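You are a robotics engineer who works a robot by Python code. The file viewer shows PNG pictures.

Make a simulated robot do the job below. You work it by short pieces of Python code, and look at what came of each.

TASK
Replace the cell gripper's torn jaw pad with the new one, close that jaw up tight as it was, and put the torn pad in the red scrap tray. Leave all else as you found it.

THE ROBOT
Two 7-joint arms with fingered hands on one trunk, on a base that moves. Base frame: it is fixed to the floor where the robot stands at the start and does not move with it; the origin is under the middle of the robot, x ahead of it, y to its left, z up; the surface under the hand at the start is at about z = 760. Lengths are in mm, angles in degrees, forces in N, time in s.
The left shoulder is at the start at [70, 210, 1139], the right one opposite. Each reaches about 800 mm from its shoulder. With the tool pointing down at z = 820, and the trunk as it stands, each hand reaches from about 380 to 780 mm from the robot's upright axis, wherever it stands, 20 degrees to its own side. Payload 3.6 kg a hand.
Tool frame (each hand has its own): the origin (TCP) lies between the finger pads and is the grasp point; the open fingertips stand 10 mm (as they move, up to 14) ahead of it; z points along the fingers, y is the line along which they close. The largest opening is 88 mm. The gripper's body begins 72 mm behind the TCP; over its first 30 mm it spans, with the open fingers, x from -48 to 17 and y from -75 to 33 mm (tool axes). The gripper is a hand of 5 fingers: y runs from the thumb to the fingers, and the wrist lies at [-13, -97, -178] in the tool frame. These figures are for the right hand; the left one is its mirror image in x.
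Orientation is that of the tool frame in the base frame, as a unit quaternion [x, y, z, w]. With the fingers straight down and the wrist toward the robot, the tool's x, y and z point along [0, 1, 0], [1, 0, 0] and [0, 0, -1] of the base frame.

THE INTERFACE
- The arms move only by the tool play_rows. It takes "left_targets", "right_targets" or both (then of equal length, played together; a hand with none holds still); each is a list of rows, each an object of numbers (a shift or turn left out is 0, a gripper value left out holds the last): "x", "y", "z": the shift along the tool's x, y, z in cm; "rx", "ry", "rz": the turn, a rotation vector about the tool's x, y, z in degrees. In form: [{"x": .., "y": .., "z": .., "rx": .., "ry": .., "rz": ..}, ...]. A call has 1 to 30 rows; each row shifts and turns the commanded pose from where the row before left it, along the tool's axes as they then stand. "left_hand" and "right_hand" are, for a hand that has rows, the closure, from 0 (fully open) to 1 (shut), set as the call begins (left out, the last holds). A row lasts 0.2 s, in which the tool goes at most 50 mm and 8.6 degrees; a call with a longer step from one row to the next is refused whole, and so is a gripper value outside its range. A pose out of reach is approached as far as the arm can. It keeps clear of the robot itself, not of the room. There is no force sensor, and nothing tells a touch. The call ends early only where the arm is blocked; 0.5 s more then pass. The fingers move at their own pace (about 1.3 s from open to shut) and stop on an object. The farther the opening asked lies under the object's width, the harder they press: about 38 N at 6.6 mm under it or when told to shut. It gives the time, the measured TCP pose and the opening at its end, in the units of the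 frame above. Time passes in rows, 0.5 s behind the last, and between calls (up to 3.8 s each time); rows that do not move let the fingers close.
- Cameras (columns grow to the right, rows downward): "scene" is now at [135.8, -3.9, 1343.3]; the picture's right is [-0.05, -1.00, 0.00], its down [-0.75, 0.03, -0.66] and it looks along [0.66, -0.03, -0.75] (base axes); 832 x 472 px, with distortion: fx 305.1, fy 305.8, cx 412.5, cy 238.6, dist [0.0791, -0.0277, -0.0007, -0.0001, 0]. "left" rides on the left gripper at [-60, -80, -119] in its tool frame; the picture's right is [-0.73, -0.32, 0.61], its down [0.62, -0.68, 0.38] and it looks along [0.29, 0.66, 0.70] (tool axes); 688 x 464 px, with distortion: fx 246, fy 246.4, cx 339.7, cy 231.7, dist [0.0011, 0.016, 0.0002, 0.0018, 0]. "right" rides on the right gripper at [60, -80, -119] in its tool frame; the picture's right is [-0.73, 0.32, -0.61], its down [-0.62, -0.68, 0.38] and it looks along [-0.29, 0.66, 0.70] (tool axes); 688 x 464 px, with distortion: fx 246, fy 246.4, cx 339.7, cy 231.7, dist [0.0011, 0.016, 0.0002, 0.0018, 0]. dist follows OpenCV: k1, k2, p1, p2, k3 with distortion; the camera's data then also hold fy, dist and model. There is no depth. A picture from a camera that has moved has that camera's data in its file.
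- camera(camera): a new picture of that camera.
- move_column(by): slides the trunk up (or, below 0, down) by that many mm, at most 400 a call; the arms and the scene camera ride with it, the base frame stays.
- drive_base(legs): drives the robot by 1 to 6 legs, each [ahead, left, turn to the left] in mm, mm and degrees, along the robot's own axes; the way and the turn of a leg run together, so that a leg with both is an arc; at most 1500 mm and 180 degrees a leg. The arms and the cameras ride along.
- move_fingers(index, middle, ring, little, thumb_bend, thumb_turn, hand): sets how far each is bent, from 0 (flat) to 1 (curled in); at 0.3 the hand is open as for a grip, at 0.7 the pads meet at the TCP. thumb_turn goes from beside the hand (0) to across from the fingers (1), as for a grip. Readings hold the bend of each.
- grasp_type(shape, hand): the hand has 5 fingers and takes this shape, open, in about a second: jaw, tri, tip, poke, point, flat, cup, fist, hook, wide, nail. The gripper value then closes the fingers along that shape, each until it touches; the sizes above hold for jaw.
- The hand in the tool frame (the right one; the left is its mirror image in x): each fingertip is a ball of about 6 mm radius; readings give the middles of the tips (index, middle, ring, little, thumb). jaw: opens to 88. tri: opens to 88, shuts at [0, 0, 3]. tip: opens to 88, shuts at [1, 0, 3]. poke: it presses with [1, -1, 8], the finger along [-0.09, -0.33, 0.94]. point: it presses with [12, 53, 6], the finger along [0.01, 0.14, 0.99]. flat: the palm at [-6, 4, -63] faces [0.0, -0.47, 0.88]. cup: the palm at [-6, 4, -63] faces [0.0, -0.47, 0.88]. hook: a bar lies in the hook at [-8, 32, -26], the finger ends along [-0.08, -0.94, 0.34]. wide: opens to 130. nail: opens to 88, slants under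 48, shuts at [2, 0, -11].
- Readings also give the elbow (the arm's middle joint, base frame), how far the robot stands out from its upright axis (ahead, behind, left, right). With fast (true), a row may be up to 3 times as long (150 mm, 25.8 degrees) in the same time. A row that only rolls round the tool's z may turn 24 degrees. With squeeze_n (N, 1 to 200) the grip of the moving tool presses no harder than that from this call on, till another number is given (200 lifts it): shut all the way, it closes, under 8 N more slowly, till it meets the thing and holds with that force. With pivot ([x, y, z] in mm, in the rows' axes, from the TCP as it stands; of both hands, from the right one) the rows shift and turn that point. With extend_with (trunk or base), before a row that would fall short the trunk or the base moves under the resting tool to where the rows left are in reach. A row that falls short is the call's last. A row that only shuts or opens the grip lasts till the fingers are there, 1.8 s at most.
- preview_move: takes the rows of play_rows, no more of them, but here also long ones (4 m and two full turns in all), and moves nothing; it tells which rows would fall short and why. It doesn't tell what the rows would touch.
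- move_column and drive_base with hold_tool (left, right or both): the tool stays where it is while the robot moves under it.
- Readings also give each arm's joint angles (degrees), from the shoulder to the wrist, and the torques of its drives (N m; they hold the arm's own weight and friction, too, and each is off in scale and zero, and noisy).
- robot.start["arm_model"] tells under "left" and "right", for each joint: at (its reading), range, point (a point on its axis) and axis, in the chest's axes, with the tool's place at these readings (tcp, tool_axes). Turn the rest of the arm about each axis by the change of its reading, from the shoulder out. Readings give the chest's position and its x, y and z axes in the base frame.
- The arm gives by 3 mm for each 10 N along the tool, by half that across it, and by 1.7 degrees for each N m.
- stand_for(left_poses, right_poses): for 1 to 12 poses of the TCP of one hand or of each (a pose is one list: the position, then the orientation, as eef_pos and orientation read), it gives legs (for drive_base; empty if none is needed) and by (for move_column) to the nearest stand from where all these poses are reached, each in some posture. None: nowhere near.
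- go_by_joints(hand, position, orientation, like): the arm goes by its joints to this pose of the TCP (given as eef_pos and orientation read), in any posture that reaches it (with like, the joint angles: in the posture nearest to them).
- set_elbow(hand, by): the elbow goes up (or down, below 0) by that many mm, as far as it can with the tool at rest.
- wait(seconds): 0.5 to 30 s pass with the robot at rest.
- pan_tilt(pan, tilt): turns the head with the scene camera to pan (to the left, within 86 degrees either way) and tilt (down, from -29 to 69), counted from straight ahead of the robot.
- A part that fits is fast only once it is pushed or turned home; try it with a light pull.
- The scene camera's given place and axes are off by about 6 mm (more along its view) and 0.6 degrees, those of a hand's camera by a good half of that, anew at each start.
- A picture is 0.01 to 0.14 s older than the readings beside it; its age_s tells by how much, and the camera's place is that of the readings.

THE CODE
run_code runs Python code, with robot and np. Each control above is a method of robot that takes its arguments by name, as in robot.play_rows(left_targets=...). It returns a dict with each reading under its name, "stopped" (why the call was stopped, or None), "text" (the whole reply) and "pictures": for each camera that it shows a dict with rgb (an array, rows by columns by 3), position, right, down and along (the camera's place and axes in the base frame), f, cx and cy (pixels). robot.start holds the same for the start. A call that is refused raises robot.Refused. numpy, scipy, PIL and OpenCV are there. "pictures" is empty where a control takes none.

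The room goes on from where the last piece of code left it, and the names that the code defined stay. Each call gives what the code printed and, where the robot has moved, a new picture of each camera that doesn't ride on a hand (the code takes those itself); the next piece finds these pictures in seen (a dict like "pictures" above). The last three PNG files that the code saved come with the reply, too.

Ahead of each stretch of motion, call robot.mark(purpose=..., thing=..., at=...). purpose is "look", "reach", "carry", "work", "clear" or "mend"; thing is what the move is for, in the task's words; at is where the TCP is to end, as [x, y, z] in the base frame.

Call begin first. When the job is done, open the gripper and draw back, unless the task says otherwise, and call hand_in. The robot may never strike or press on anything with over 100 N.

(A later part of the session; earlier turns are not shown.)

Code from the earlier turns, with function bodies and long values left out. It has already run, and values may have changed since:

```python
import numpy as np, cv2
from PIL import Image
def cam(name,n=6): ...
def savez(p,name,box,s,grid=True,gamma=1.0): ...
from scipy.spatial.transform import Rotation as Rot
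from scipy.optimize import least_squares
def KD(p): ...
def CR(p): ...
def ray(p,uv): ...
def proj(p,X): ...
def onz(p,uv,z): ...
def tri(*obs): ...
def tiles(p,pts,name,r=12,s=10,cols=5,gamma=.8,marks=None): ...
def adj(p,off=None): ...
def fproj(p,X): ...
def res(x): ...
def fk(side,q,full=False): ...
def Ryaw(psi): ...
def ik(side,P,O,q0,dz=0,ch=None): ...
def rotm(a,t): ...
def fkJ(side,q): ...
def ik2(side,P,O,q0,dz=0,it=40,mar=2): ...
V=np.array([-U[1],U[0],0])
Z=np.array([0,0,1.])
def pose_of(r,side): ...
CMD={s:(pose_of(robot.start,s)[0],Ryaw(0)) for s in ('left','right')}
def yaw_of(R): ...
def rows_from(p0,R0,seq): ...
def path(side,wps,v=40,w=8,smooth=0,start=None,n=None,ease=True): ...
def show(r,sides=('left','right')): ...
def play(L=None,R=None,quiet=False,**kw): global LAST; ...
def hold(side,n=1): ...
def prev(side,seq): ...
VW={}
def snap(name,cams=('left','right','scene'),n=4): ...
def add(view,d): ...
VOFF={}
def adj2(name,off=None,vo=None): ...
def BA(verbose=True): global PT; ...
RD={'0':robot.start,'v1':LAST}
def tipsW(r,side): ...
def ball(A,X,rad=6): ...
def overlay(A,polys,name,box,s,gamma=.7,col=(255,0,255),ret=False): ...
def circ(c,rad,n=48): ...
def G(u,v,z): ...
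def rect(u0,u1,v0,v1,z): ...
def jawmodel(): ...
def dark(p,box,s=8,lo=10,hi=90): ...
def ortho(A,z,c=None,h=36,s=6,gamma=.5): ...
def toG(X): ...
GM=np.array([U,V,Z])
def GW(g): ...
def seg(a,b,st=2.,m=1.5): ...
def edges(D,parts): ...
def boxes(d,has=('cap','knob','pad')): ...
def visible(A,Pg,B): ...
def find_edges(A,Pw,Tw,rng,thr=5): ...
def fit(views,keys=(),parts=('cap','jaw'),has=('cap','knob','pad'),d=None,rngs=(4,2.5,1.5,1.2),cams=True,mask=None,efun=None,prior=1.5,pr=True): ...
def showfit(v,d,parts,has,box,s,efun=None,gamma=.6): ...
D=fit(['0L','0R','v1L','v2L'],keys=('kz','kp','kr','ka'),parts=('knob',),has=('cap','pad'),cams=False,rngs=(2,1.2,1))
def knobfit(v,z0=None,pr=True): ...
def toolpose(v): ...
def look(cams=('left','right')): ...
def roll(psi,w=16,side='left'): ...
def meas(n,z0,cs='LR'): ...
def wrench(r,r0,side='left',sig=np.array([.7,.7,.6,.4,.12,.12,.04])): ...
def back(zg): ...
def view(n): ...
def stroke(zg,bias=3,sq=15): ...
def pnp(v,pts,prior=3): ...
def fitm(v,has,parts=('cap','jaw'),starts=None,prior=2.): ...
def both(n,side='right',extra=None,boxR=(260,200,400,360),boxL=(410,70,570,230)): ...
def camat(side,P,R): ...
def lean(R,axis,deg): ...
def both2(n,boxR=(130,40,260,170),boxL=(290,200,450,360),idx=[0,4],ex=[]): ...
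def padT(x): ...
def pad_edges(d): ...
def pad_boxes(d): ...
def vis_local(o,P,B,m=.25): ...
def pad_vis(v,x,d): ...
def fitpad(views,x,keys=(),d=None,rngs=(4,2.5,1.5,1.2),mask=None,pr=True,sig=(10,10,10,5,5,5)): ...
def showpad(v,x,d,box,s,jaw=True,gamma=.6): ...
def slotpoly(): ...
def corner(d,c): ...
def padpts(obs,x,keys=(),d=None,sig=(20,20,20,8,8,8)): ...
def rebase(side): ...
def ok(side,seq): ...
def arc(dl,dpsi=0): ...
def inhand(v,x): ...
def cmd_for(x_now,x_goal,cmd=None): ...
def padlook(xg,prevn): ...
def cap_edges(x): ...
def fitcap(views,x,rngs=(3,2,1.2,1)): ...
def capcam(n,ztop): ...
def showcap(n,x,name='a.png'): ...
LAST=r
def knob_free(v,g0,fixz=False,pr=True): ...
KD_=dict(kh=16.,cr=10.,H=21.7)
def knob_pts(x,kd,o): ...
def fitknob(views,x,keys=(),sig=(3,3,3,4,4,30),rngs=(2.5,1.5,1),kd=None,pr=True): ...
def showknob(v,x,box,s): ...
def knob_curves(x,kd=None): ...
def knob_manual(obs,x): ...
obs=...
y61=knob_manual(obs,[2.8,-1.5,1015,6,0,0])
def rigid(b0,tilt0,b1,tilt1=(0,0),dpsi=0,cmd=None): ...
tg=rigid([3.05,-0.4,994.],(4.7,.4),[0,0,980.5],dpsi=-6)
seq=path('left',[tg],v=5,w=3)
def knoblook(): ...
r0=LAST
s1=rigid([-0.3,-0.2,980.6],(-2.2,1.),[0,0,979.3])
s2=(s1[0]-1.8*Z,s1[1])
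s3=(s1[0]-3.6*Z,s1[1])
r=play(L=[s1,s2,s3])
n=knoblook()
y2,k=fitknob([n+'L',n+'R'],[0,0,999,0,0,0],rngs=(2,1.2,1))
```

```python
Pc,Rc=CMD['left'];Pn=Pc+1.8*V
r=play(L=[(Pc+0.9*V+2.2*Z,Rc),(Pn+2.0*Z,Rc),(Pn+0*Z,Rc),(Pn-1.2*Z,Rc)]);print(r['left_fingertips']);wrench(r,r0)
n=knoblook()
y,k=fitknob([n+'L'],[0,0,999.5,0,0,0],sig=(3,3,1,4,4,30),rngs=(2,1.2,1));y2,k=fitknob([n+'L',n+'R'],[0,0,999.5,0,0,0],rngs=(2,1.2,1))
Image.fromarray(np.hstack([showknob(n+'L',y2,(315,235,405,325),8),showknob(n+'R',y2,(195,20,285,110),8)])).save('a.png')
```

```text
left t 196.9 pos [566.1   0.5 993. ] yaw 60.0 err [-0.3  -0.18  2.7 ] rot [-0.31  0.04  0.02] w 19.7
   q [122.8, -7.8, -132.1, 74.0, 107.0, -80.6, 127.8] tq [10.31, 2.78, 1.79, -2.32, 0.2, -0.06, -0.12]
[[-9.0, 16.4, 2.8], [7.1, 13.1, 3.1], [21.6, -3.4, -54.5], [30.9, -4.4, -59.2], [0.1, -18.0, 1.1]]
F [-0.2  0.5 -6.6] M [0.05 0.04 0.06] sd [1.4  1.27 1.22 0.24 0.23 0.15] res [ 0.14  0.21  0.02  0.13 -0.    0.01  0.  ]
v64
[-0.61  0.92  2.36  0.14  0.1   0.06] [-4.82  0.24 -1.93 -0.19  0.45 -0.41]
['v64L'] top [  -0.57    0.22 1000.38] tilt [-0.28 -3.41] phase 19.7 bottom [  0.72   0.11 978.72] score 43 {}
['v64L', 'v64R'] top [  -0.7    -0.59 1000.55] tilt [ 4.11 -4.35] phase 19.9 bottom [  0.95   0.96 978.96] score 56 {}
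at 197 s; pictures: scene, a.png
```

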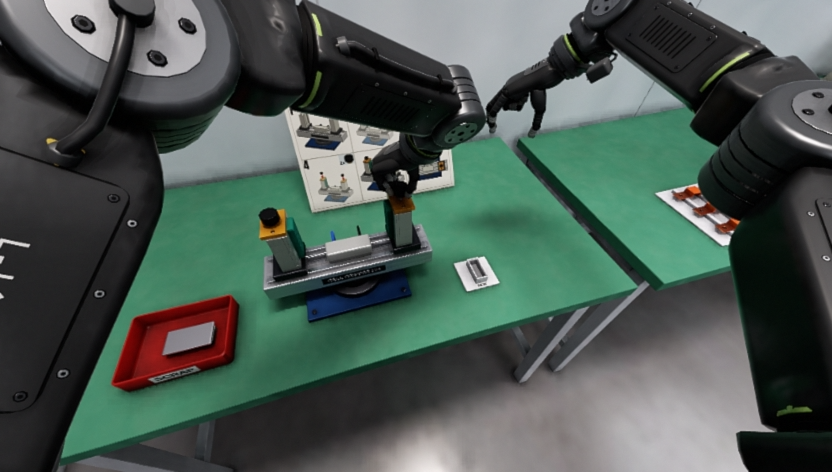

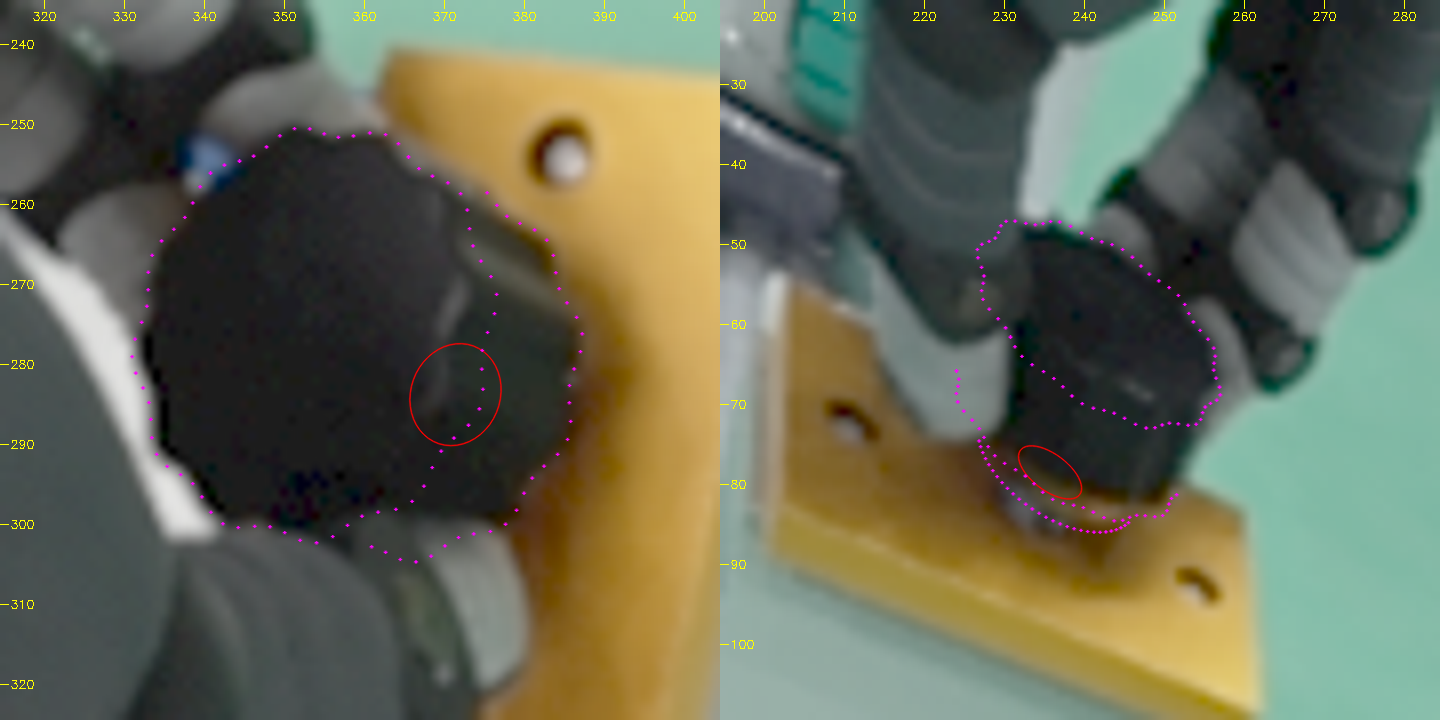

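```python
def darkfit(v,x,box,s,hi=60):
    A=adj2(v);P,T,vis=knob_pts(x,KD_,toG(A['position']));im=dark(VW[v],box,s,0,hi).copy()
    for q in (fproj(A,GW(P[vis]))+.5-box[:2])*s-.5: cv2.circle(im,(int(q[0]*16),int(q[1]*16)),14,(255,0,255),-1,cv2.LINE_AA,4)
    return im
VW['v64L']['rgb']=cam('left',16)['rgb'];VW['v64R']['rgb']=cam('right',16)['rgb']
box=(322,242,397,317)
ims=[darkfit('v20L',[0,0,998.5,0,0,26],box,7),darkfit('v21L',[0,0,998.5,0,0,25.3],box,7),darkfit('v22L',[0,0,1000.2,0,0,27],box,7),darkfit('v62L',[0,0,1002,0,0,16.5],box,7),darkfit('v63L',[0,-2,1001.3,0,0,20.7],box,7),darkfit('v64L',[0,0,1000.6,0,0,19.8],box,7)]
Image.fromarray(np.vstack([np.hstack(ims[:3]),np.hstack(ims[3:])])).save('a.png')
box=(215,35,270,95)
Image.fromarray(np.hstack([darkfit(v,x,box,9,110) for v,x in (('v62R',[0,0,1002,0,0,16.5]),('v63R',[0,-2,1001.3,0,0,20.7]),('v64R',[0,0,1000.6,0,0,19.8]))])).save('b.png')
```

```text
at 197 s; pictures: a.png, b.png
```

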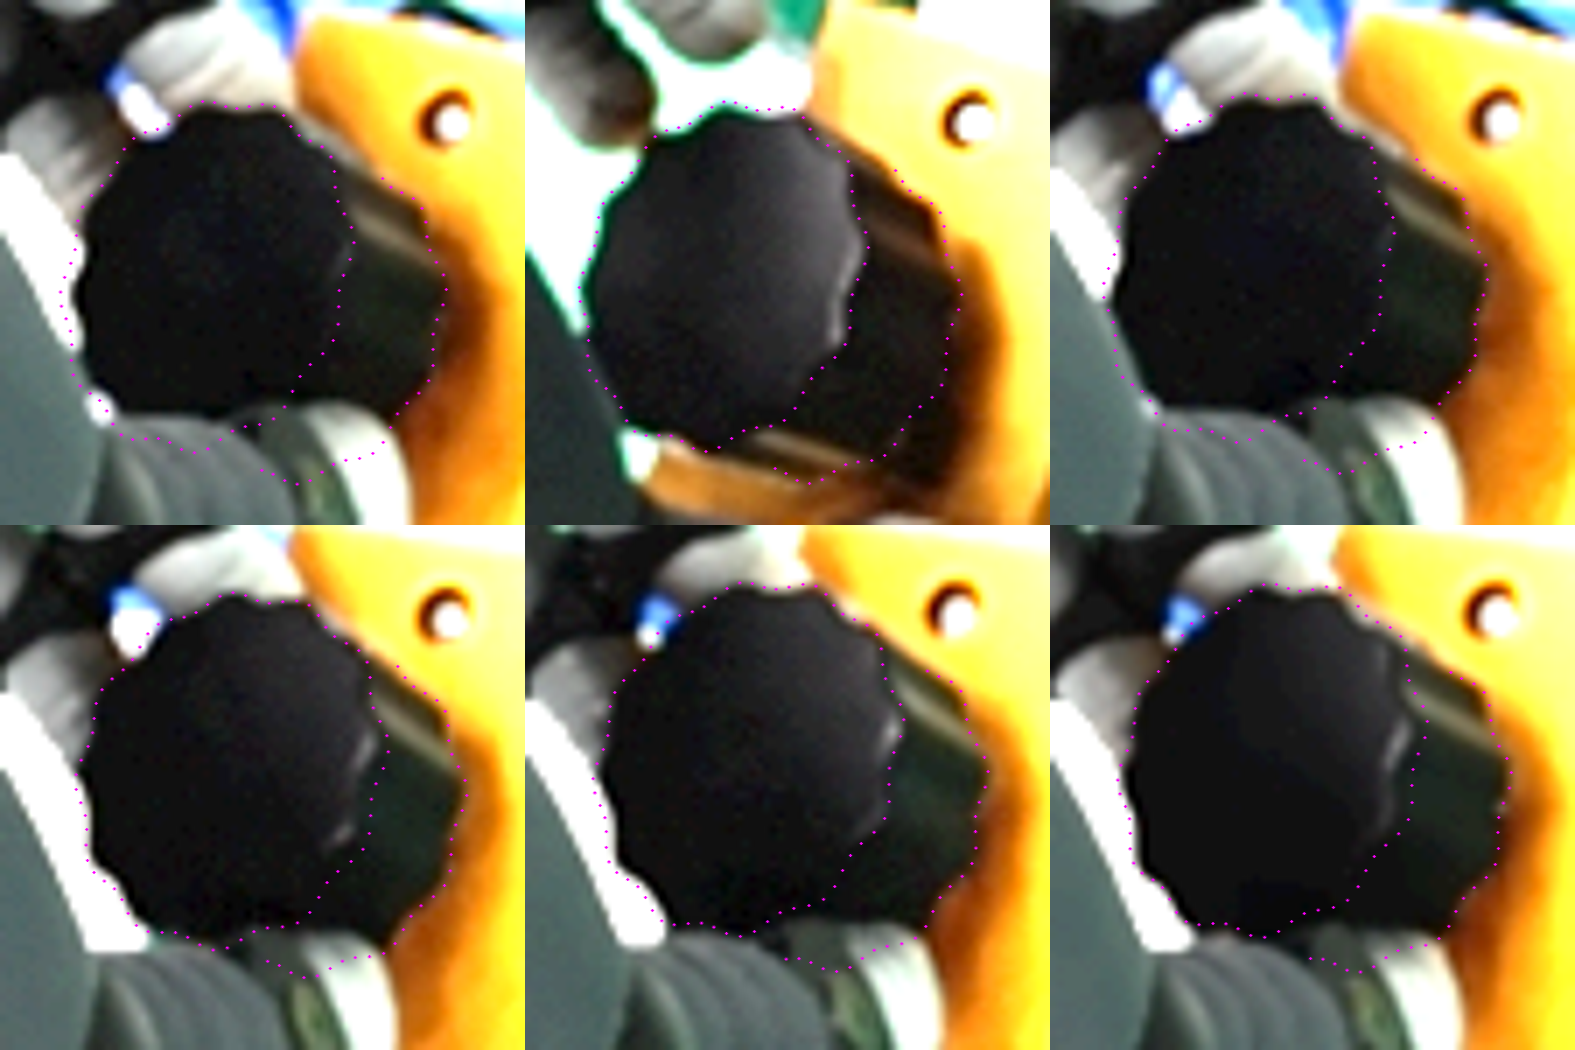

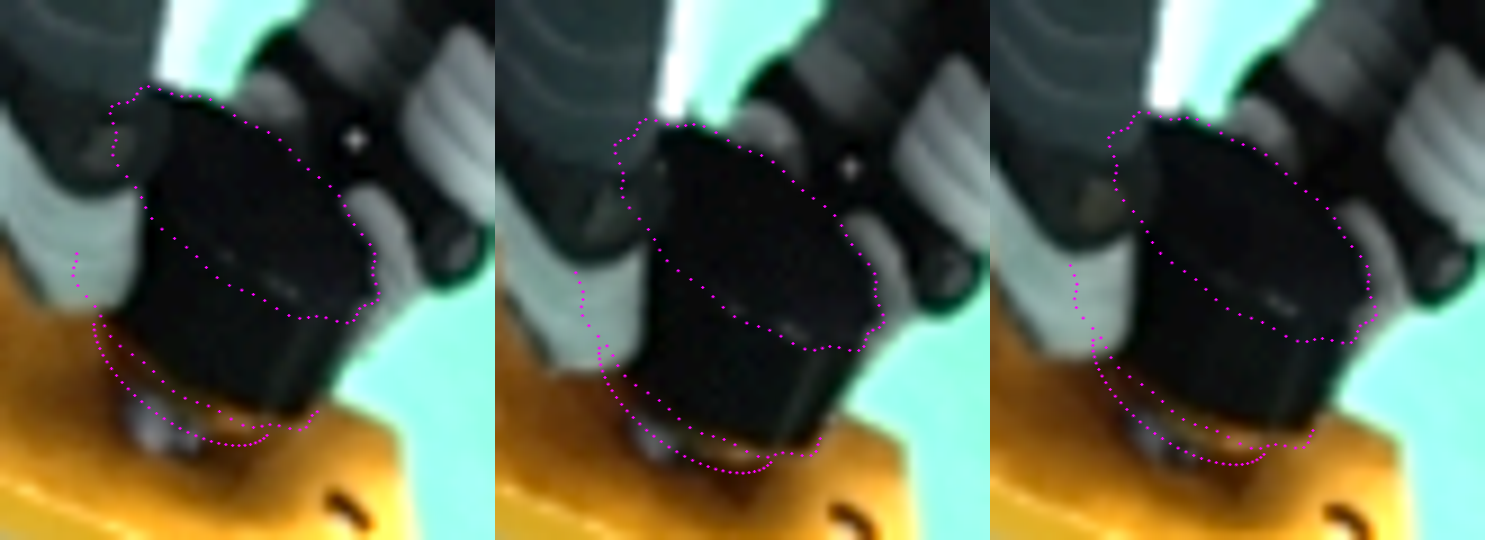

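```python
b0=np.array([0.3,-1.2,978.9]);c0=CMD['left']
def rg(dz,dpsi,f=1): return rigid(b0,(-4.5*f,-1.*f),b0+f*(np.array([0,0,978.9])-b0)+[0,0,dz],dpsi=dpsi,cmd=c0)
seq=[rg(1.8,0,.6),rg(1.8,-3),rg(.6,-10),rg(-.4,-18),rg(-.8,-26),rg(-1,-34),rg(-1,-42)]
if ok('left',seq):
    r=play(L=seq);print(r['left_fingertips']);wrench(r,r0)
    n=knoblook();print(toG(CMD['left'][0]),CMD['left'][1][:,2]@GM.T*57.3)
    y,k=fitknob([n+'L'],[0,0,999.5,0,0,0],sig=(3,3,1,4,4,30),rngs=(2,1.2,1));y2,k=fitknob([n+'L',n+'R'],[0,0,999.5,0,0,0],rngs=(2,1.2,1))
    xr=[0,0,999,0,0,y2[5]]
    Image.fromarray(np.hstack([darkfit(n+'L',xr,(322,242,397,317),9),darkfit(n+'R',xr,(205,30,280,105),9,110)])).save('a.png')
```

```text
left t 198.9 pos [569.    3.7 991.8] yaw 18.0 err [-0.29  0.22  2.1 ] rot [0.11 0.16 0.04] w 20.0
   q [122.0, 5.7, -125.1, 91.3, 83.1, -66.8, 102.7] tq [11.79, 1.48, 4.14, -2.57, -0.08, 0.01, -0.13]
[[-8.1, 17.2, 3.6], [7.1, 13.1, 3.1], [21.6, -3.4, -54.5], [30.9, -4.4, -59.2], [-0.9, -17.4, 1.7]]
F [-2.3 -2.9 -1.8] M [ 0.36 -0.15  0.12] sd [1.41 1.3  1.31 0.23 0.22 0.15] res [ 0.93  0.43 -0.83  0.06  0.06  0.08 -0.  ]
v65
[-1.16 -0.45 -0.08  0.32  0.19  0.17] [-4.   -0.34 -1.92 -0.3   0.31 -0.41]
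[ -0.44   5.53 989.7 ] [  1.26   1.54 -57.27]
['v65L'] top [ -0.09   0.07 998.94] tilt [-0.61 -0.96] phase 9.2 bottom [  0.27  -0.16 977.24] score 51 {}
['v65L', 'v65R'] top [  0.1    0.15 998.61] tilt [-0.   -0.64] phase 9.6 bottom [  0.35   0.15 976.91] score 90 {}
at 199 s; pictures: scene, a.png
```

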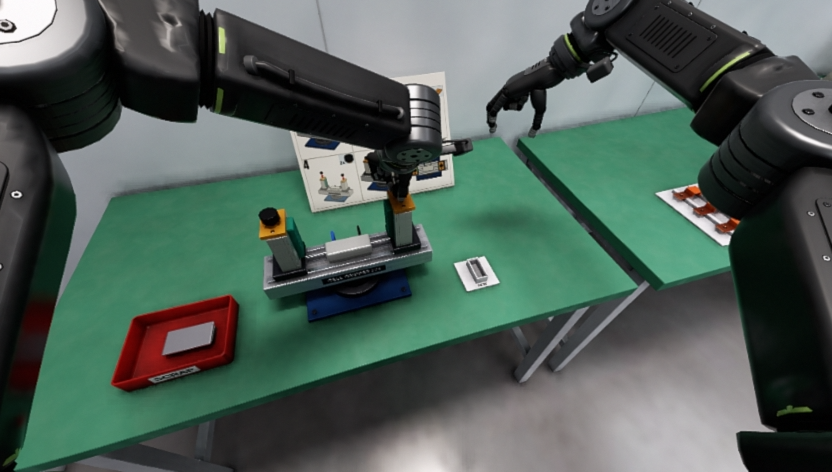

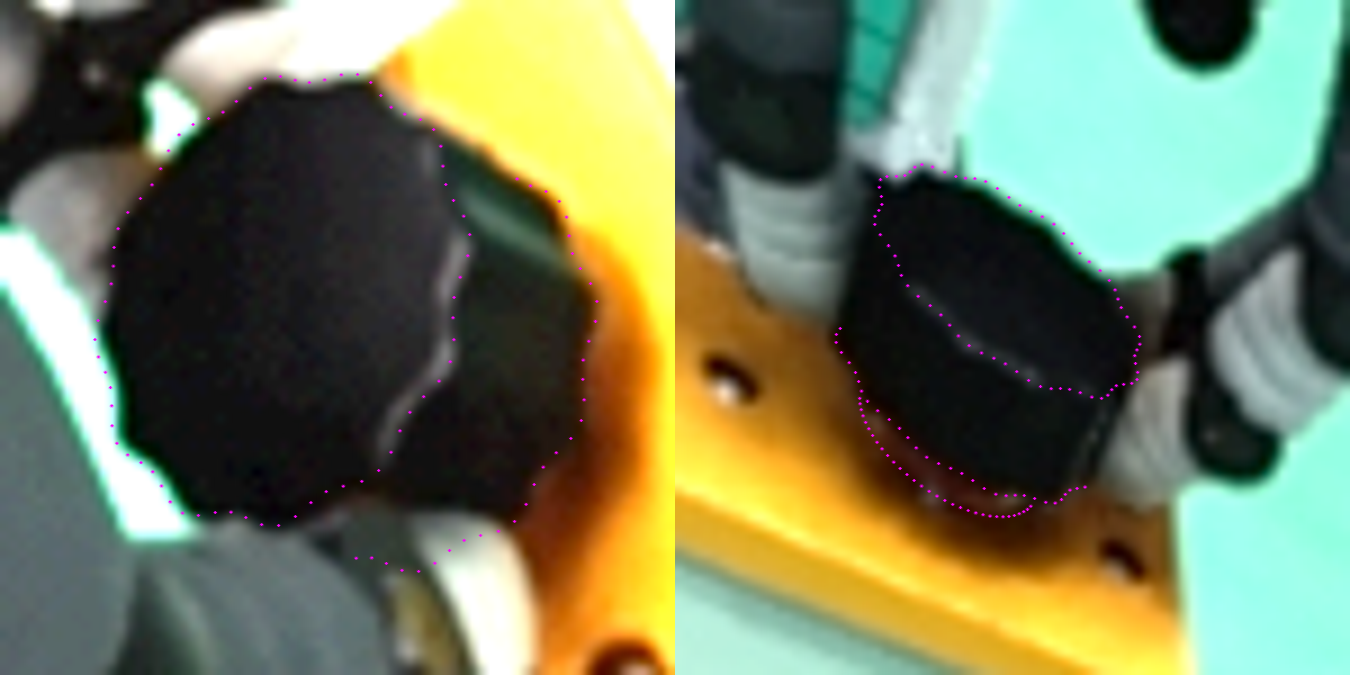

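```python
for v in ['v5L','v6L','v7L','v9L','v13L','v15L','v16L','v19L','v20L','v21L','v22L','v62L','v64L','v65L']:
    p,R=toolpose(v);rd=RD[v[:-1]];f=np.array(rd['left_fingertips'])
    print(v,'yaw %.0f'%yaw_of(R),'cam-implied',toG(p).round(1),'read',toG(rd['left_eef_pos']).round(1),'axis in tool',(R.T@(G(0,0,toG(p)[2]-3)-p))[:2].round(1),'fx',f[[0,1,4],0])
wrench(RD['v65'],RD['v34'])
```

```text
v5L yaw 66 cam-implied [  0.4   3.1 989.6] read [  1.4   1.1 991.2] axis in tool [-1.6 -2.7] fx [-9.2  3.   5.6]
v6L yaw 66 cam-implied [  2.5   1.7 990.8] read [  1.9   0.3 991.8] axis in tool [ 0.9 -2.9] fx [-6.7  6.6 -0.3]
v7L yaw -112 cam-implied [ -0.4  -1.8 991.5] read [  0.7  -0.3 991.8] axis in tool [-0.7 -1.7] fx [-6.7  6.6 -0.3]
v9L yaw -112 cam-implied [ -1.2  -1.1 990.7] read [  0.7  -0.1 991.5] axis in tool [ 0.3 -1.6] fx [-6.6  7.4 -0.2]
v13L yaw -112 cam-implied [  0.3  -0.3 991.7] read [  0.6   0.6 993.3] axis in tool [-0.4 -0.1] fx [-7.   7.  -0.2]
v15L yaw -112 cam-implied [  1.8  -0.6 991.7] read [  1.8   1.4 992.4] axis in tool [-1.8  0.6] fx [-7.5  8.7  0.3]
v16L yaw 66 cam-implied [  0.6   1.2 991.7] read [  0.8   0.1 993.7] axis in tool [-0.2 -1.3] fx [-6.8  7.9  1. ]
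v19L yaw -112 cam-implied [ -0.6  -1.1 995.1] read [ -0.1   0.6 995. ] axis in tool [-0.2 -1.3] fx [-7.1  6.6  0.4]
v20L yaw 66 cam-implied [ -2.4   2.2 994. ] read [ -1.7   1.3 994.8] axis in tool [-3.3 -0.2] fx [-7.5  7.1 -0.1]
v21L yaw -112 cam-implied [ -0.4  -2.4 992.9] read [  0.3  -0.1 993.7] axis in tool [-1.1 -2.2] fx [-6.8  7.2 -0.4]
v22L yaw 66 cam-implied [ -1.9   0.6 994.4] read [ -1.4   0.6 995.7] axis in tool [-1.9  0.7] fx [-7.2  8.1  0.7]
v62L yaw 60 cam-implied [ -3.3   5.4 995.9] read [ -3.8   4.2 996.6] axis in tool [-6.  -1.4] fx [-8.7  6.9  1.3]
v64L yaw 60 cam-implied [ -4.3   5.2 991.2] read [ -4.3   3.4 993. ] axis in tool [-6.6 -0.7] fx [-9.   7.1  0.1]
v65L yaw 18 cam-implied [  0.5   5.7 992.7] read [ -0.7   5.8 991.8] axis in tool [-5.7 -0.8] fx [-8.1  7.1 -0.9]
F [ 2.8  0.7 -5. ] M [-0.02  0.32 -0.05] sd [1.41 1.3  1.31 0.23 0.22 0.15] res [ 0.52 -0.19 -0.42  0.44 -0.06  0.01  0.01]
at 199 s; pictures: none, as the robot has not moved
```

```python
n=knoblook()
```

```text
v66
[-1.21 -0.45 -0.07  0.32  0.19  0.17] [-3.97 -0.33 -1.89 -0.29  0.31 -0.41]
at 199 s; pictures: none, as the robot has not moved
```

```python
Image.fromarray(VW[n+'L']['rgb']).resize((1376,928),Image.BICUBIC).save('a.png')
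Image.fromarray(VW[n+'R']['rgb']).resize((1376,928),Image.BICUBIC).save('b.png')
c0=CMD['left']
def ydeg(R): return yaw_of(R)
print(ydeg(c0[1]), toG(c0[0]))
seq=[rigid([-0.3,-0.7,977],(0,0),[-0.3,-0.7,977-0.5*k/16],dpsi=-128*k/16,cmd=c0) for k in range(1,17)]
print(ok('left',seq), seq[-1], ydeg(seq[-1][1]))
```

```text
17.929903538150135 [ -0.44   5.53 989.7 ]
True (array([576.73,  -4.9 , 989.2 ]), array([[ 0.94, -0.34,  0.02],
       [-0.34, -0.94, -0.03],
       [ 0.03,  0.02, -1.  ]])) -110.07009646184987
at 199 s; pictures: scene, a.png, b.png
```

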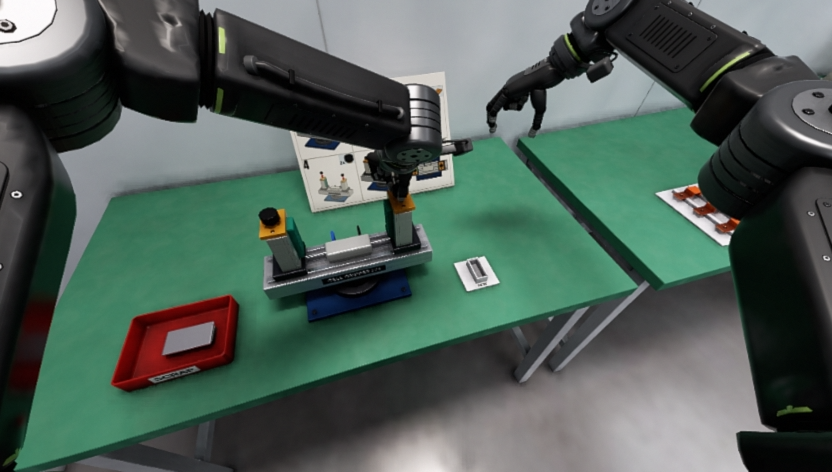

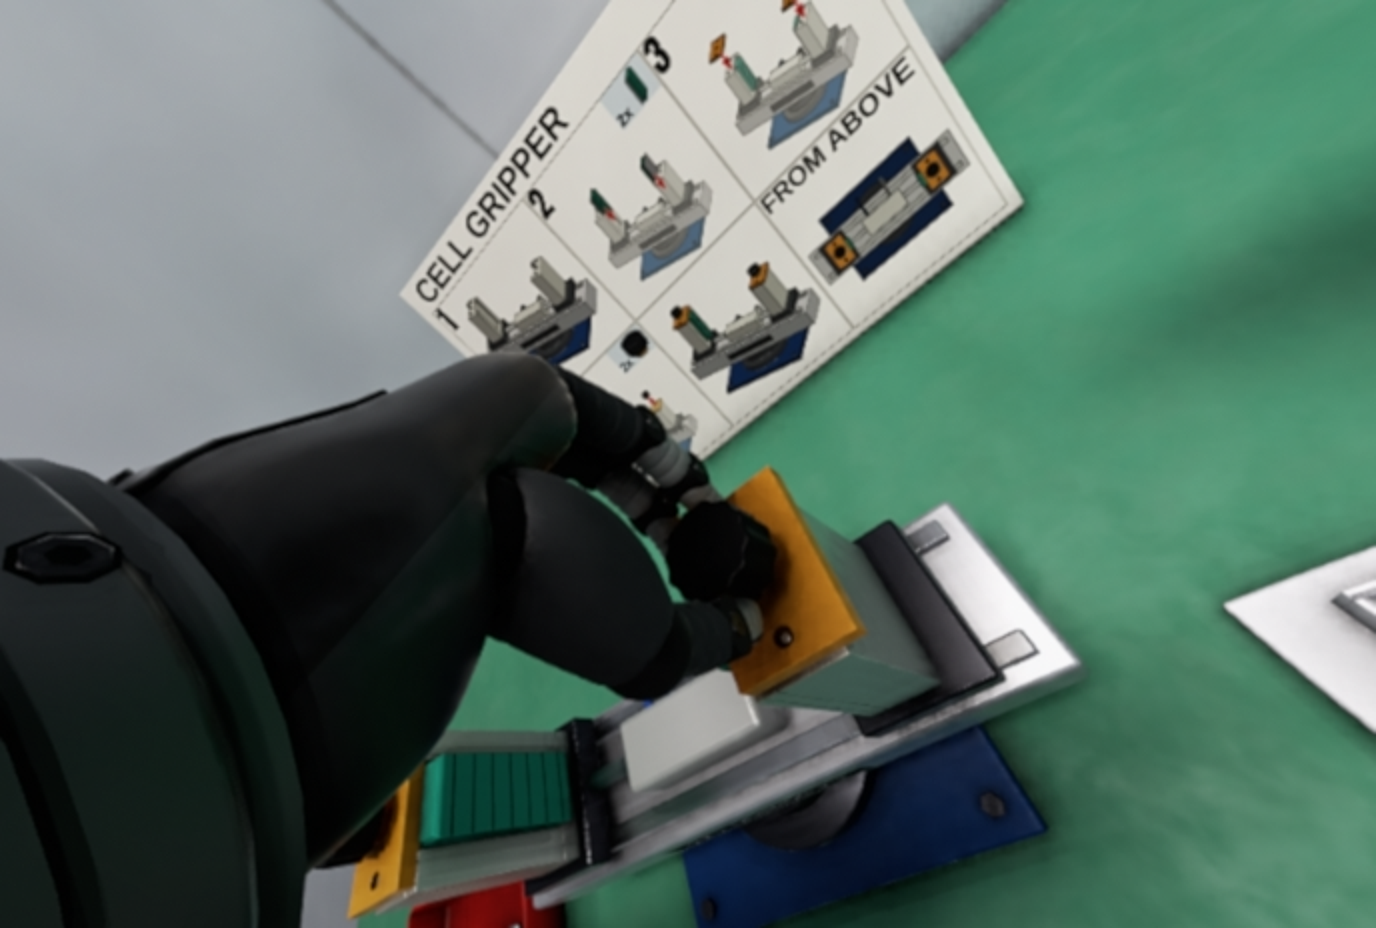

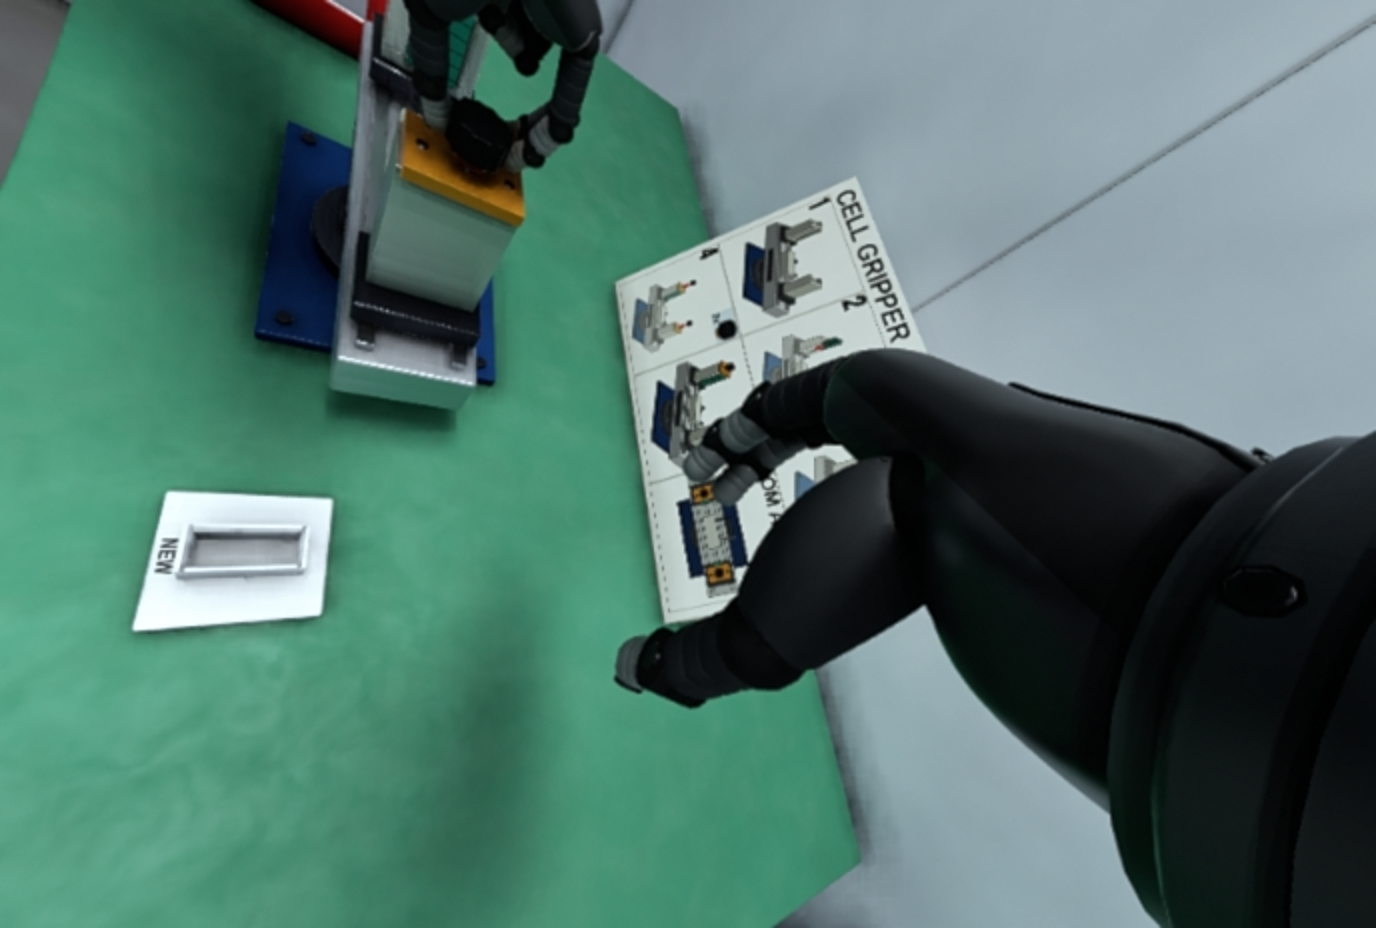

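```python
robot.mark(purpose='work',thing="jaw's knob",at=seq[-1][0].tolist())
r=play(L=seq)
print(r['left_fingertips'])
wrench(r,RD['v2'])
n=knoblook()
x,k=fitknob([n+'L',n+'R'],[0,0,998.3,0,0,0],rngs=(2,1.2,1))
def ctrbox(v,h=45,z=985):
    c=fproj(adj2(v),GW([[0,0,z]]))[0].round().astype(int);return (int(c[0]-h),int(c[1]-h),int(c[0]+h),int(c[1]+h))
Image.fromarray(np.hstack([showknob(n+c,x,ctrbox(n+c),8) for c in 'LR'])).save('a.png')
```

```text
left t 202.7 pos [576.3  -3.  990.2] yaw -110.2 err [-0.43  1.9   1.  ] rot [-0.59  0.04 -0.12] w 19.6
   q [94.0, 13.8, -92.1, 54.0, 130.4, -77.5, -74.3] tq [15.82, -1.08, 4.61, -0.5, 0.43, 0.25, -0.09]
[[-7.7, 17.5, 2.7], [6.8, 11.8, 3.0], [21.6, -3.4, -54.5], [30.9, -4.4, -59.2], [-0.9, -17.4, 1.7]]
F [ 0.1 -2.  -2. ] M [ 0.09 -0.01 -0.09] sd [1.55 1.04 1.09 0.21 0.27 0.17] res [-0.32  0.22  0.38  0.04 -0.    0.   -0.  ]
v67
[0.52 0.22 0.62 0.31 0.02 0.16] [-4.41  0.68 -1.49 -0.17  0.51 -0.26]
['v67L', 'v67R'] top [  0.03   0.31 999.  ] tilt [0.57 1.03] phase 2.4 bottom [ -0.36   0.52 977.3 ] score 67 {}
at 203 s; pictures: scene, a.png
```

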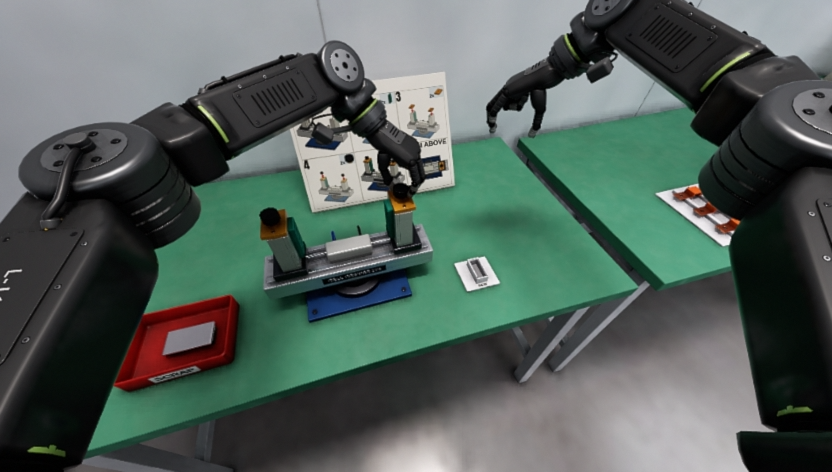

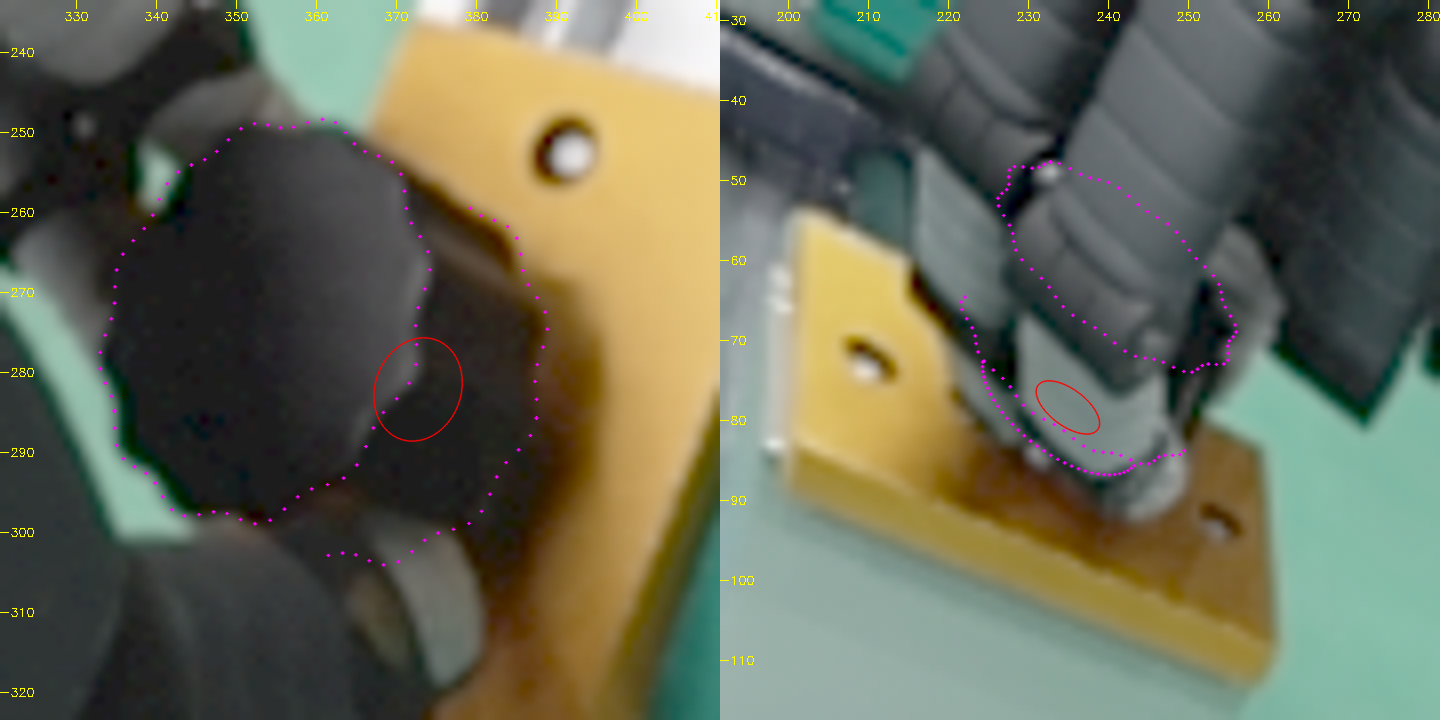

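```python
knobfit([n+'L'],998.5)
for v in sorted([k for k in RD if k.startswith('v') and int(k[1:])<26],key=lambda s:int(s[1:])):
    r_=RD[v];p,R=pose_of(r_,'left');print(v,r_['clock'],toG(p).round(1),round(yaw_of(R)),r_['left_grip_width'],r_['left_joint torques'][-1], v+'L' in VW)
```

```text
['v67L'] rise 4.71 phase 2.6 score 36.5
v1 5.5 [  -8.8    1.5 1031. ] -112 49.9 0.0 True
v2 6.9 [  0.3   0.2 990.6] -112 49.9 -0.01 True
v3 9.2 [  2.    1.  991.6] -112 17.5 -0.05 True
v4 10.3 [  0.9   1.3 990.3] -104 17.9 0.03 True
v5 15.3 [  1.4   1.1 991.2] 66 14.6 0.23 True
v6 16.9 [  1.9   0.3 991.8] 66 45.8 -0.04 True
v7 20.2 [  0.7  -0.3 991.8] -112 45.5 -0.04 True
v8 25.6 [ -3.5   3.1 993.6] 66 15.9 0.39 True
v9 29.7 [  0.7  -0.1 991.5] -112 44.3 -0.05 True
v10 35.1 [ -0.3   1.8 992.2] 66 14.5 0.23 True
v11 39.3 [  0.1   0.  993.5] -112 44.3 -0.06 True
v12 44.9 [ -1.6   2.3 993.8] 66 19.0 0.52 True
v13 50.6 [  0.6   0.6 993.3] -112 43.7 -0.08 True
v14 57.1 [ -0.8   1.5 994. ] 66 20.2 0.16 True
v15 61.2 [  1.8   1.4 992.4] -112 43.7 0.02 True
v16 67.3 [  0.8   0.1 993.7] 66 19.2 0.26 True
v17 71.5 [ -0.1  -0.  993.3] -112 43.0 -0.06 True
v18 77.6 [  0.3   2.1 994.3] 66 19.5 0.27 True
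v19 81.8 [ -0.1   0.6 995. ] -112 43.8 -0.02 True
v20 88.9 [ -1.7   1.3 994.8] 66 20.7 0.18 True
v21 94.1 [  0.3  -0.1 993.7] -112 43.9 -0.04 True
v22 100.8 [ -1.4   0.6 995.7] 66 20.5 -0.01 True
v23 102.4 [  -1.5   -1.1 1025.9] 60 20.4 -0.03 True
v24 106.4 [-133.7   94.3  792.8] -15 20.1 -0.02 True
v25 107.6 [-133.5   92.6  778.7] -15 20.1 0.03 True
at 203 s; pictures: none, as the robot has not moved
```

```python
for i,v in enumerate(['v2','v7','v9','v11','v13','v15','v17','v19','v21']):
    try: knobfit([v+'L'],993.93+0.58*i)
    except Exception as e: print(v,e)
wrench(RD['v67'],RD['v21'])
```

```text
['v2L'] rise 0.02 phase 0.0 score 34.2
['v7L'] rise 0.61 phase 16.4 score 40.0
['v9L'] rise 1.01 phase 5.9 score 33.7
['v11L'] rise 1.66 phase 11.5 score 35.1
['v13L'] rise 2.33 phase 16.8 score 28.7
['v15L'] rise 2.79 phase 8.9 score 35.7
['v17L'] rise 3.42 phase 2.4 score 31.2
['v19L'] rise 3.87 phase 27.1 score 29.1
['v21L'] rise 4.65 phase 25.5 score 30.0
F [ 0.4 -1.6 -2.4] M [-0.02 -0.06  0.02] sd [1.55 1.04 1.09 0.21 0.27 0.17] res [-0.37 -0.25  0.57 -0.17 -0.02 -0.02  0.  ]
at 203 s; pictures: none, as the robot has not moved
```

```python
c1=CMD['left']
robot.mark(purpose='work',thing="jaw's knob (light pull check)",at=(c1[0]+[0,0,3]).tolist())
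r=play(L=[(c1[0]+[0,0,1.5],c1[1]),(c1[0]+[0,0,3],c1[1])])
wrench(r,RD['v21']);wrench(r,RD['v67'])
n=knoblook();knobfit([n+'L'],998.7);knobfit([n+'L'],1000.5)
b=ctrbox(n+'L');
Image.fromarray(np.hstack([showknob(v,x,b,8) for v in ('v67L',n+'L')])).save('a.png')
```

```text
left t 203.6 pos [576.8  -3.3 993.2] yaw -110.3 err [0.07 1.6  1.  ] rot [ 0.1   0.03 -0.23] w 19.5
   q [94.3, 13.4, -92.2, 53.4, 130.2, -78.1, -74.3] tq [18.99, 0.44, 6.66, -1.06, 0.35, 0.77, -0.09]
F [ 2.5 -0.7  3. ] M [ 0.09 -0.24  0.16] sd [1.55 1.03 1.09 0.21 0.27 0.17] res [-0.31 -0.66  0.11 -0.61  0.03 -0.04 -0.  ]
F [2.1 0.9 5.5] M [ 0.11 -0.18  0.14] sd [1.55 1.03 1.09 0.21 0.27 0.17] res [ 0.07 -0.42 -0.47 -0.44  0.05 -0.02 -0.  ]
v68
[-0.91 -1.    0.87  0.25  0.08  0.05] [-4.72  0.29 -1.91 -0.25  0.53 -0.18]
['v68L'] rise 4.82 phase 2.3 score 41.6
['v68L'] rise 4.83 phase 2.3 score 42.2
at 204 s; pictures: scene, a.png
```

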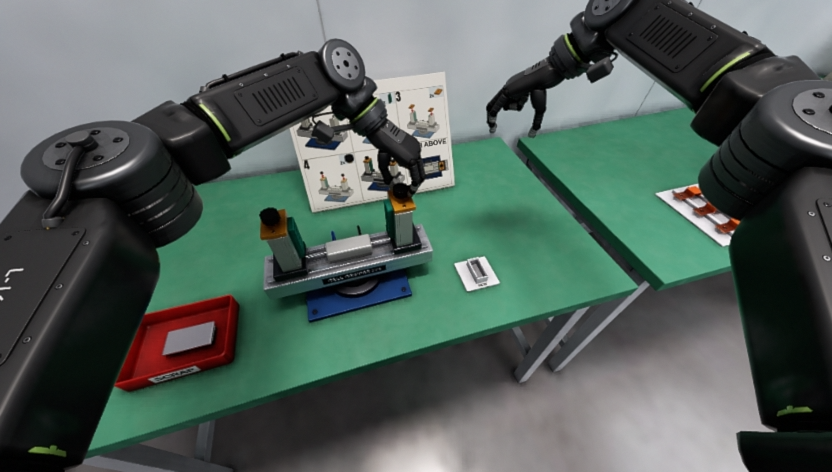

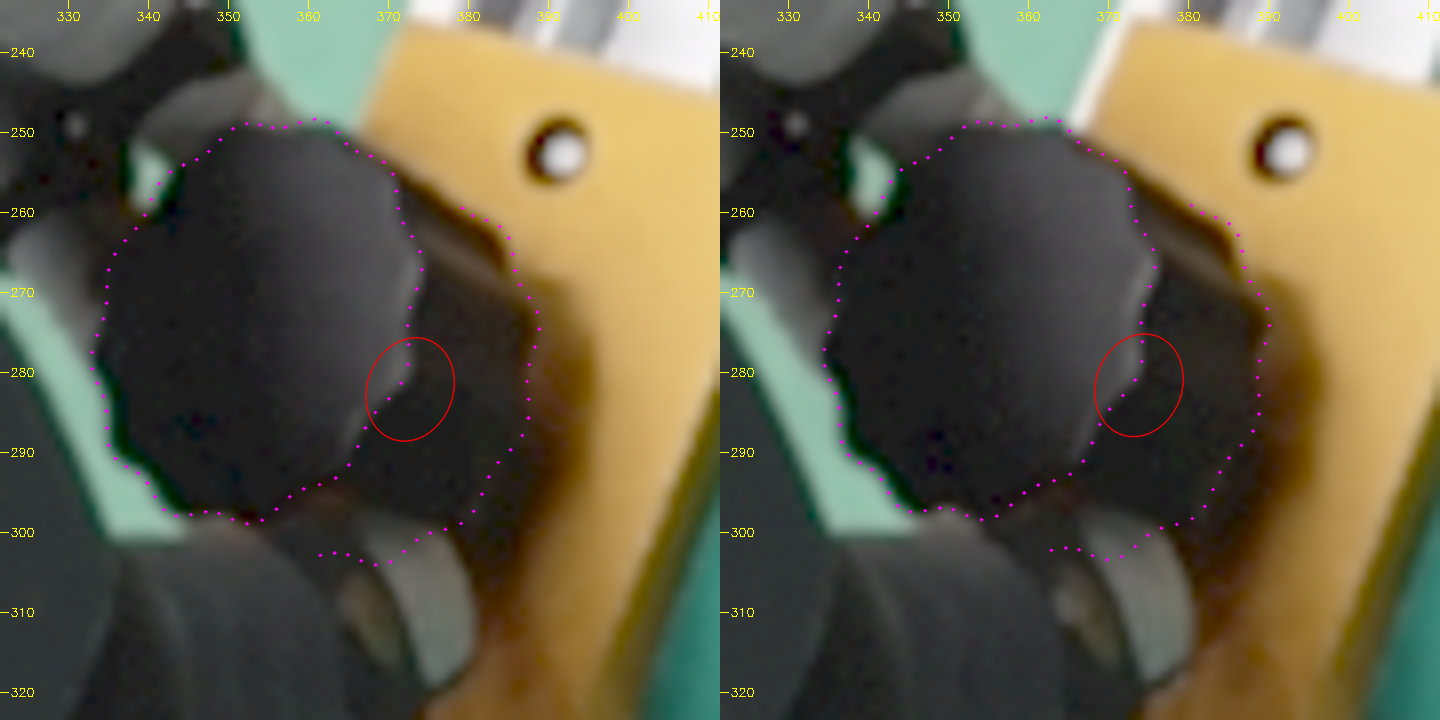

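```python
P66=np.array([569.6,-2.5,0]);P112=np.array([570.7,-2.5,0])
def cwback(zg,n=1):
    play(L=hold('left'),left_hand=0.5,quiet=True)
    psi=yaw_of(CMD['left'][1])
    s=path('left',[(P66+[0,0,zg],Ryaw(psi+7*n))],n=n,ease=False)
    s+=path('left',[(P66+[0,0,zg],Ryaw(0)),(P66+[0,0,zg],Ryaw(66))],w=17,start=s[-1])
    assert ok('left',s)
    return play(L=s,quiet=True)
def cwstroke(zg,sq=15,to=-112,dz=0.8):
    r=play(L=hold('left'),left_hand=1.0,squeeze_n=sq,quiet=True);print('closed w',r['left_grip_width'],r['left_fingertips'][:2],r['left_fingertips'][4])
    f=(66-to)/178
    s=path('left',[(P66+(P112-P66)*f+[0,0,zg-dz*f],Ryaw(to))],w=8.4)
    r=play(L=s);print(r['left_fingertips'][:2],r['left_fingertips'][4]);return r
robot.mark(purpose='work',thing="jaw's knob (screw down)",at=[570.7,-2.5,993.0])
r=cwback(993.8,2);show(r,['left'])
n=knoblook();knobfit([n+'L'],998.3);knobfit([n+'R'],998.3)
A=adj2(n+'L');p,R=pose_of(r,'left');print(toG(p))
Image.fromarray(np.hstack([showknob(n+c,[0,0,998.6,0,0,2.3],ctrbox(n+c,60),6) for c in 'LR'])).save('a.png')
```

```text
left t 208.6 pos [570.7  -0.8 996.2] yaw 65.9 err [1.1 1.7 2.4] rot [ 0.07  0.34 -0.13] w 43.0
   q [124.2, -16.5, -142.2, 64.8, 120.7, -81.4, 123.5] tq [13.9, 3.06, 1.68, -4.56, -0.27, -0.34, 0.0]
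v69
[ 0.05  1.25  1.5   0.1  -0.08 -0.25] [-4.37  0.83 -2.07 -0.17  0.51 -0.26]
['v69L'] rise 3.03 phase 2.7 score 17.8
['v69R'] rise 4.04 phase 1.1 score 28.2
[ -0.13   1.04 996.2 ]
at 209 s; pictures: scene, a.png
```

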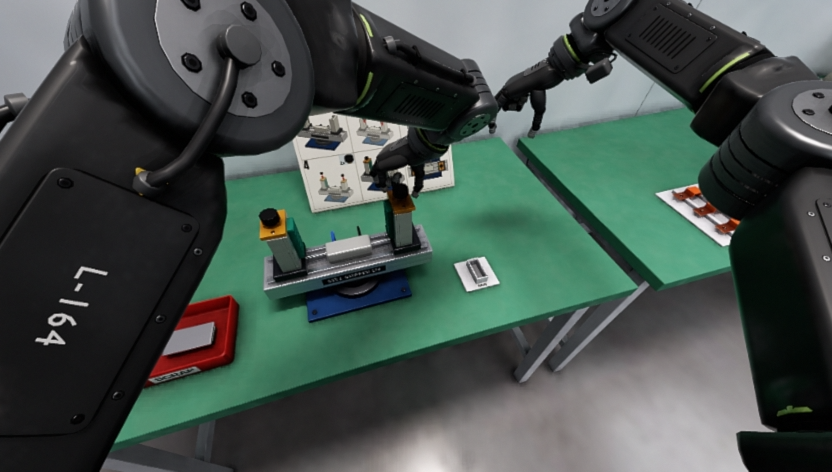

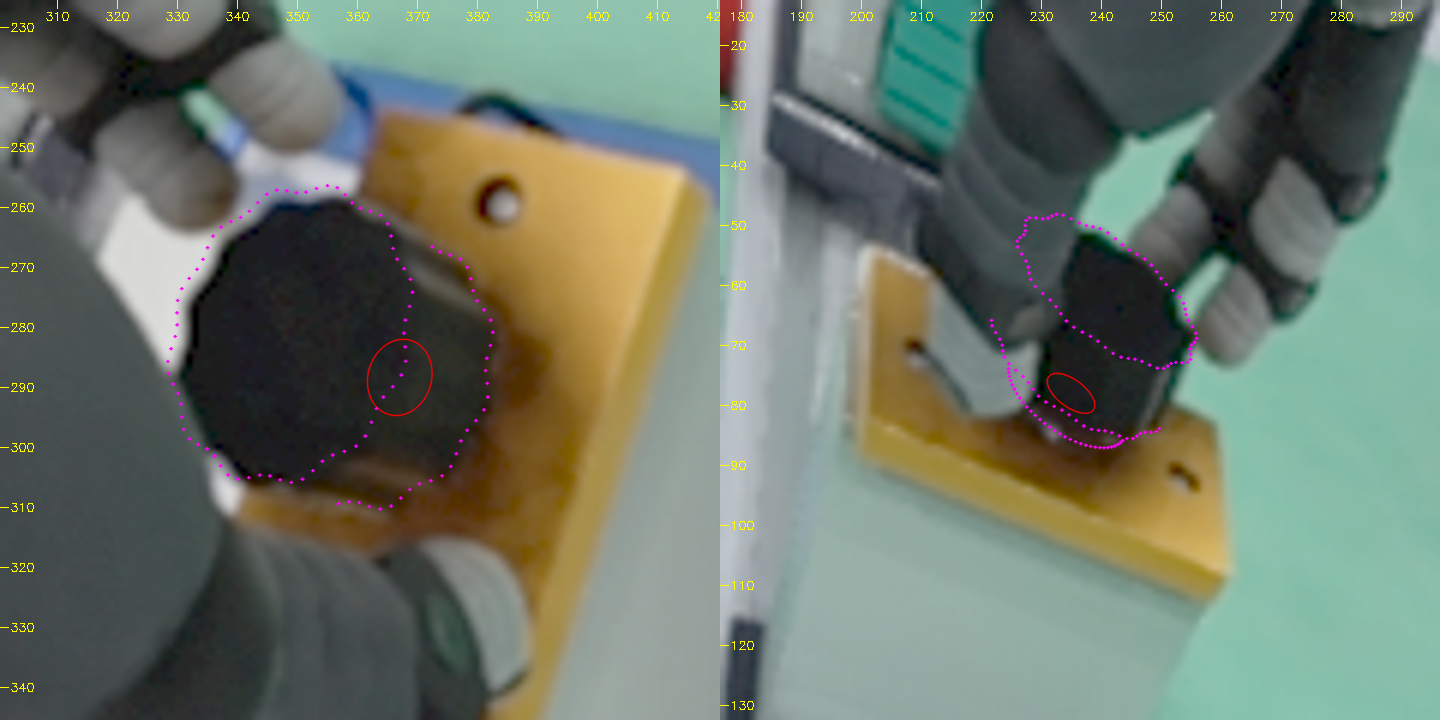

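```python
def cwstroke(zg,sq=15,to=-112,dz=0.8):
    r=play(L=[(P66+[0,0,zg],CMD['left'][1])],left_hand=1.0,squeeze_n=sq,quiet=True);print('closed w',r['left_grip_width'],r['left_fingertips'][:2],r['left_fingertips'][4])
    if r['left_grip_width']>23:
        r=play(L=hold('left'),quiet=True);print('closed w',r['left_grip_width'])
    f=(66-to)/178
    s=path('left',[(P66+(P112-P66)*f+[0,0,zg-dz*f],Ryaw(to))],w=8.4)
    r=play(L=s);print(r['left_fingertips'][:2],r['left_fingertips'][4]);return r
r=cwstroke(991.8,dz=0.3)
wrench(r,RD['v21'])
n=knoblook();knobfit([n+'L'],998.1)
Image.fromarray(np.hstack([showknob(n+c,[0,0,998.1,0,0,4],ctrbox(n+c,60),6) for c in 'LR'])).save('a.png')
```

```text
closed w 22.6 [[-8.1, 16.2, 3.6], [7.0, 18.0, 3.8]] [-0.4, -19.6, 2.8]
left t 214.9 pos [570.8  -2.8 992.6] yaw -112.1 err [ 0.1 -0.3  1.1] rot [ 0.    0.   -0.15] w 19.5
   q [94.8, 13.0, -93.1, 53.5, 130.4, -80.0, -74.6] tq [17.33, 0.41, 6.12, -0.75, 0.47, 0.11, -0.06]
[[-8.0, 14.7, 3.4], [7.6, 16.2, 3.0]] [-1.7, -19.0, 2.8]
F [0.1 0.6 1.3] M [-0.04 -0.13  0.07] sd [1.54 1.03 1.1  0.2  0.27 0.16] res [-0.01 -0.61 -0.1  -0.4   0.01 -0.03 -0.  ]
v70
[-0.58 -0.54  0.52  0.31  0.1   0.2 ] [-4.7   0.72 -1.8  -0.07  0.48 -0.21]
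['v70L'] rise 4.35 phase 7.4 score 22.2
at 215 s; pictures: scene, a.png
```

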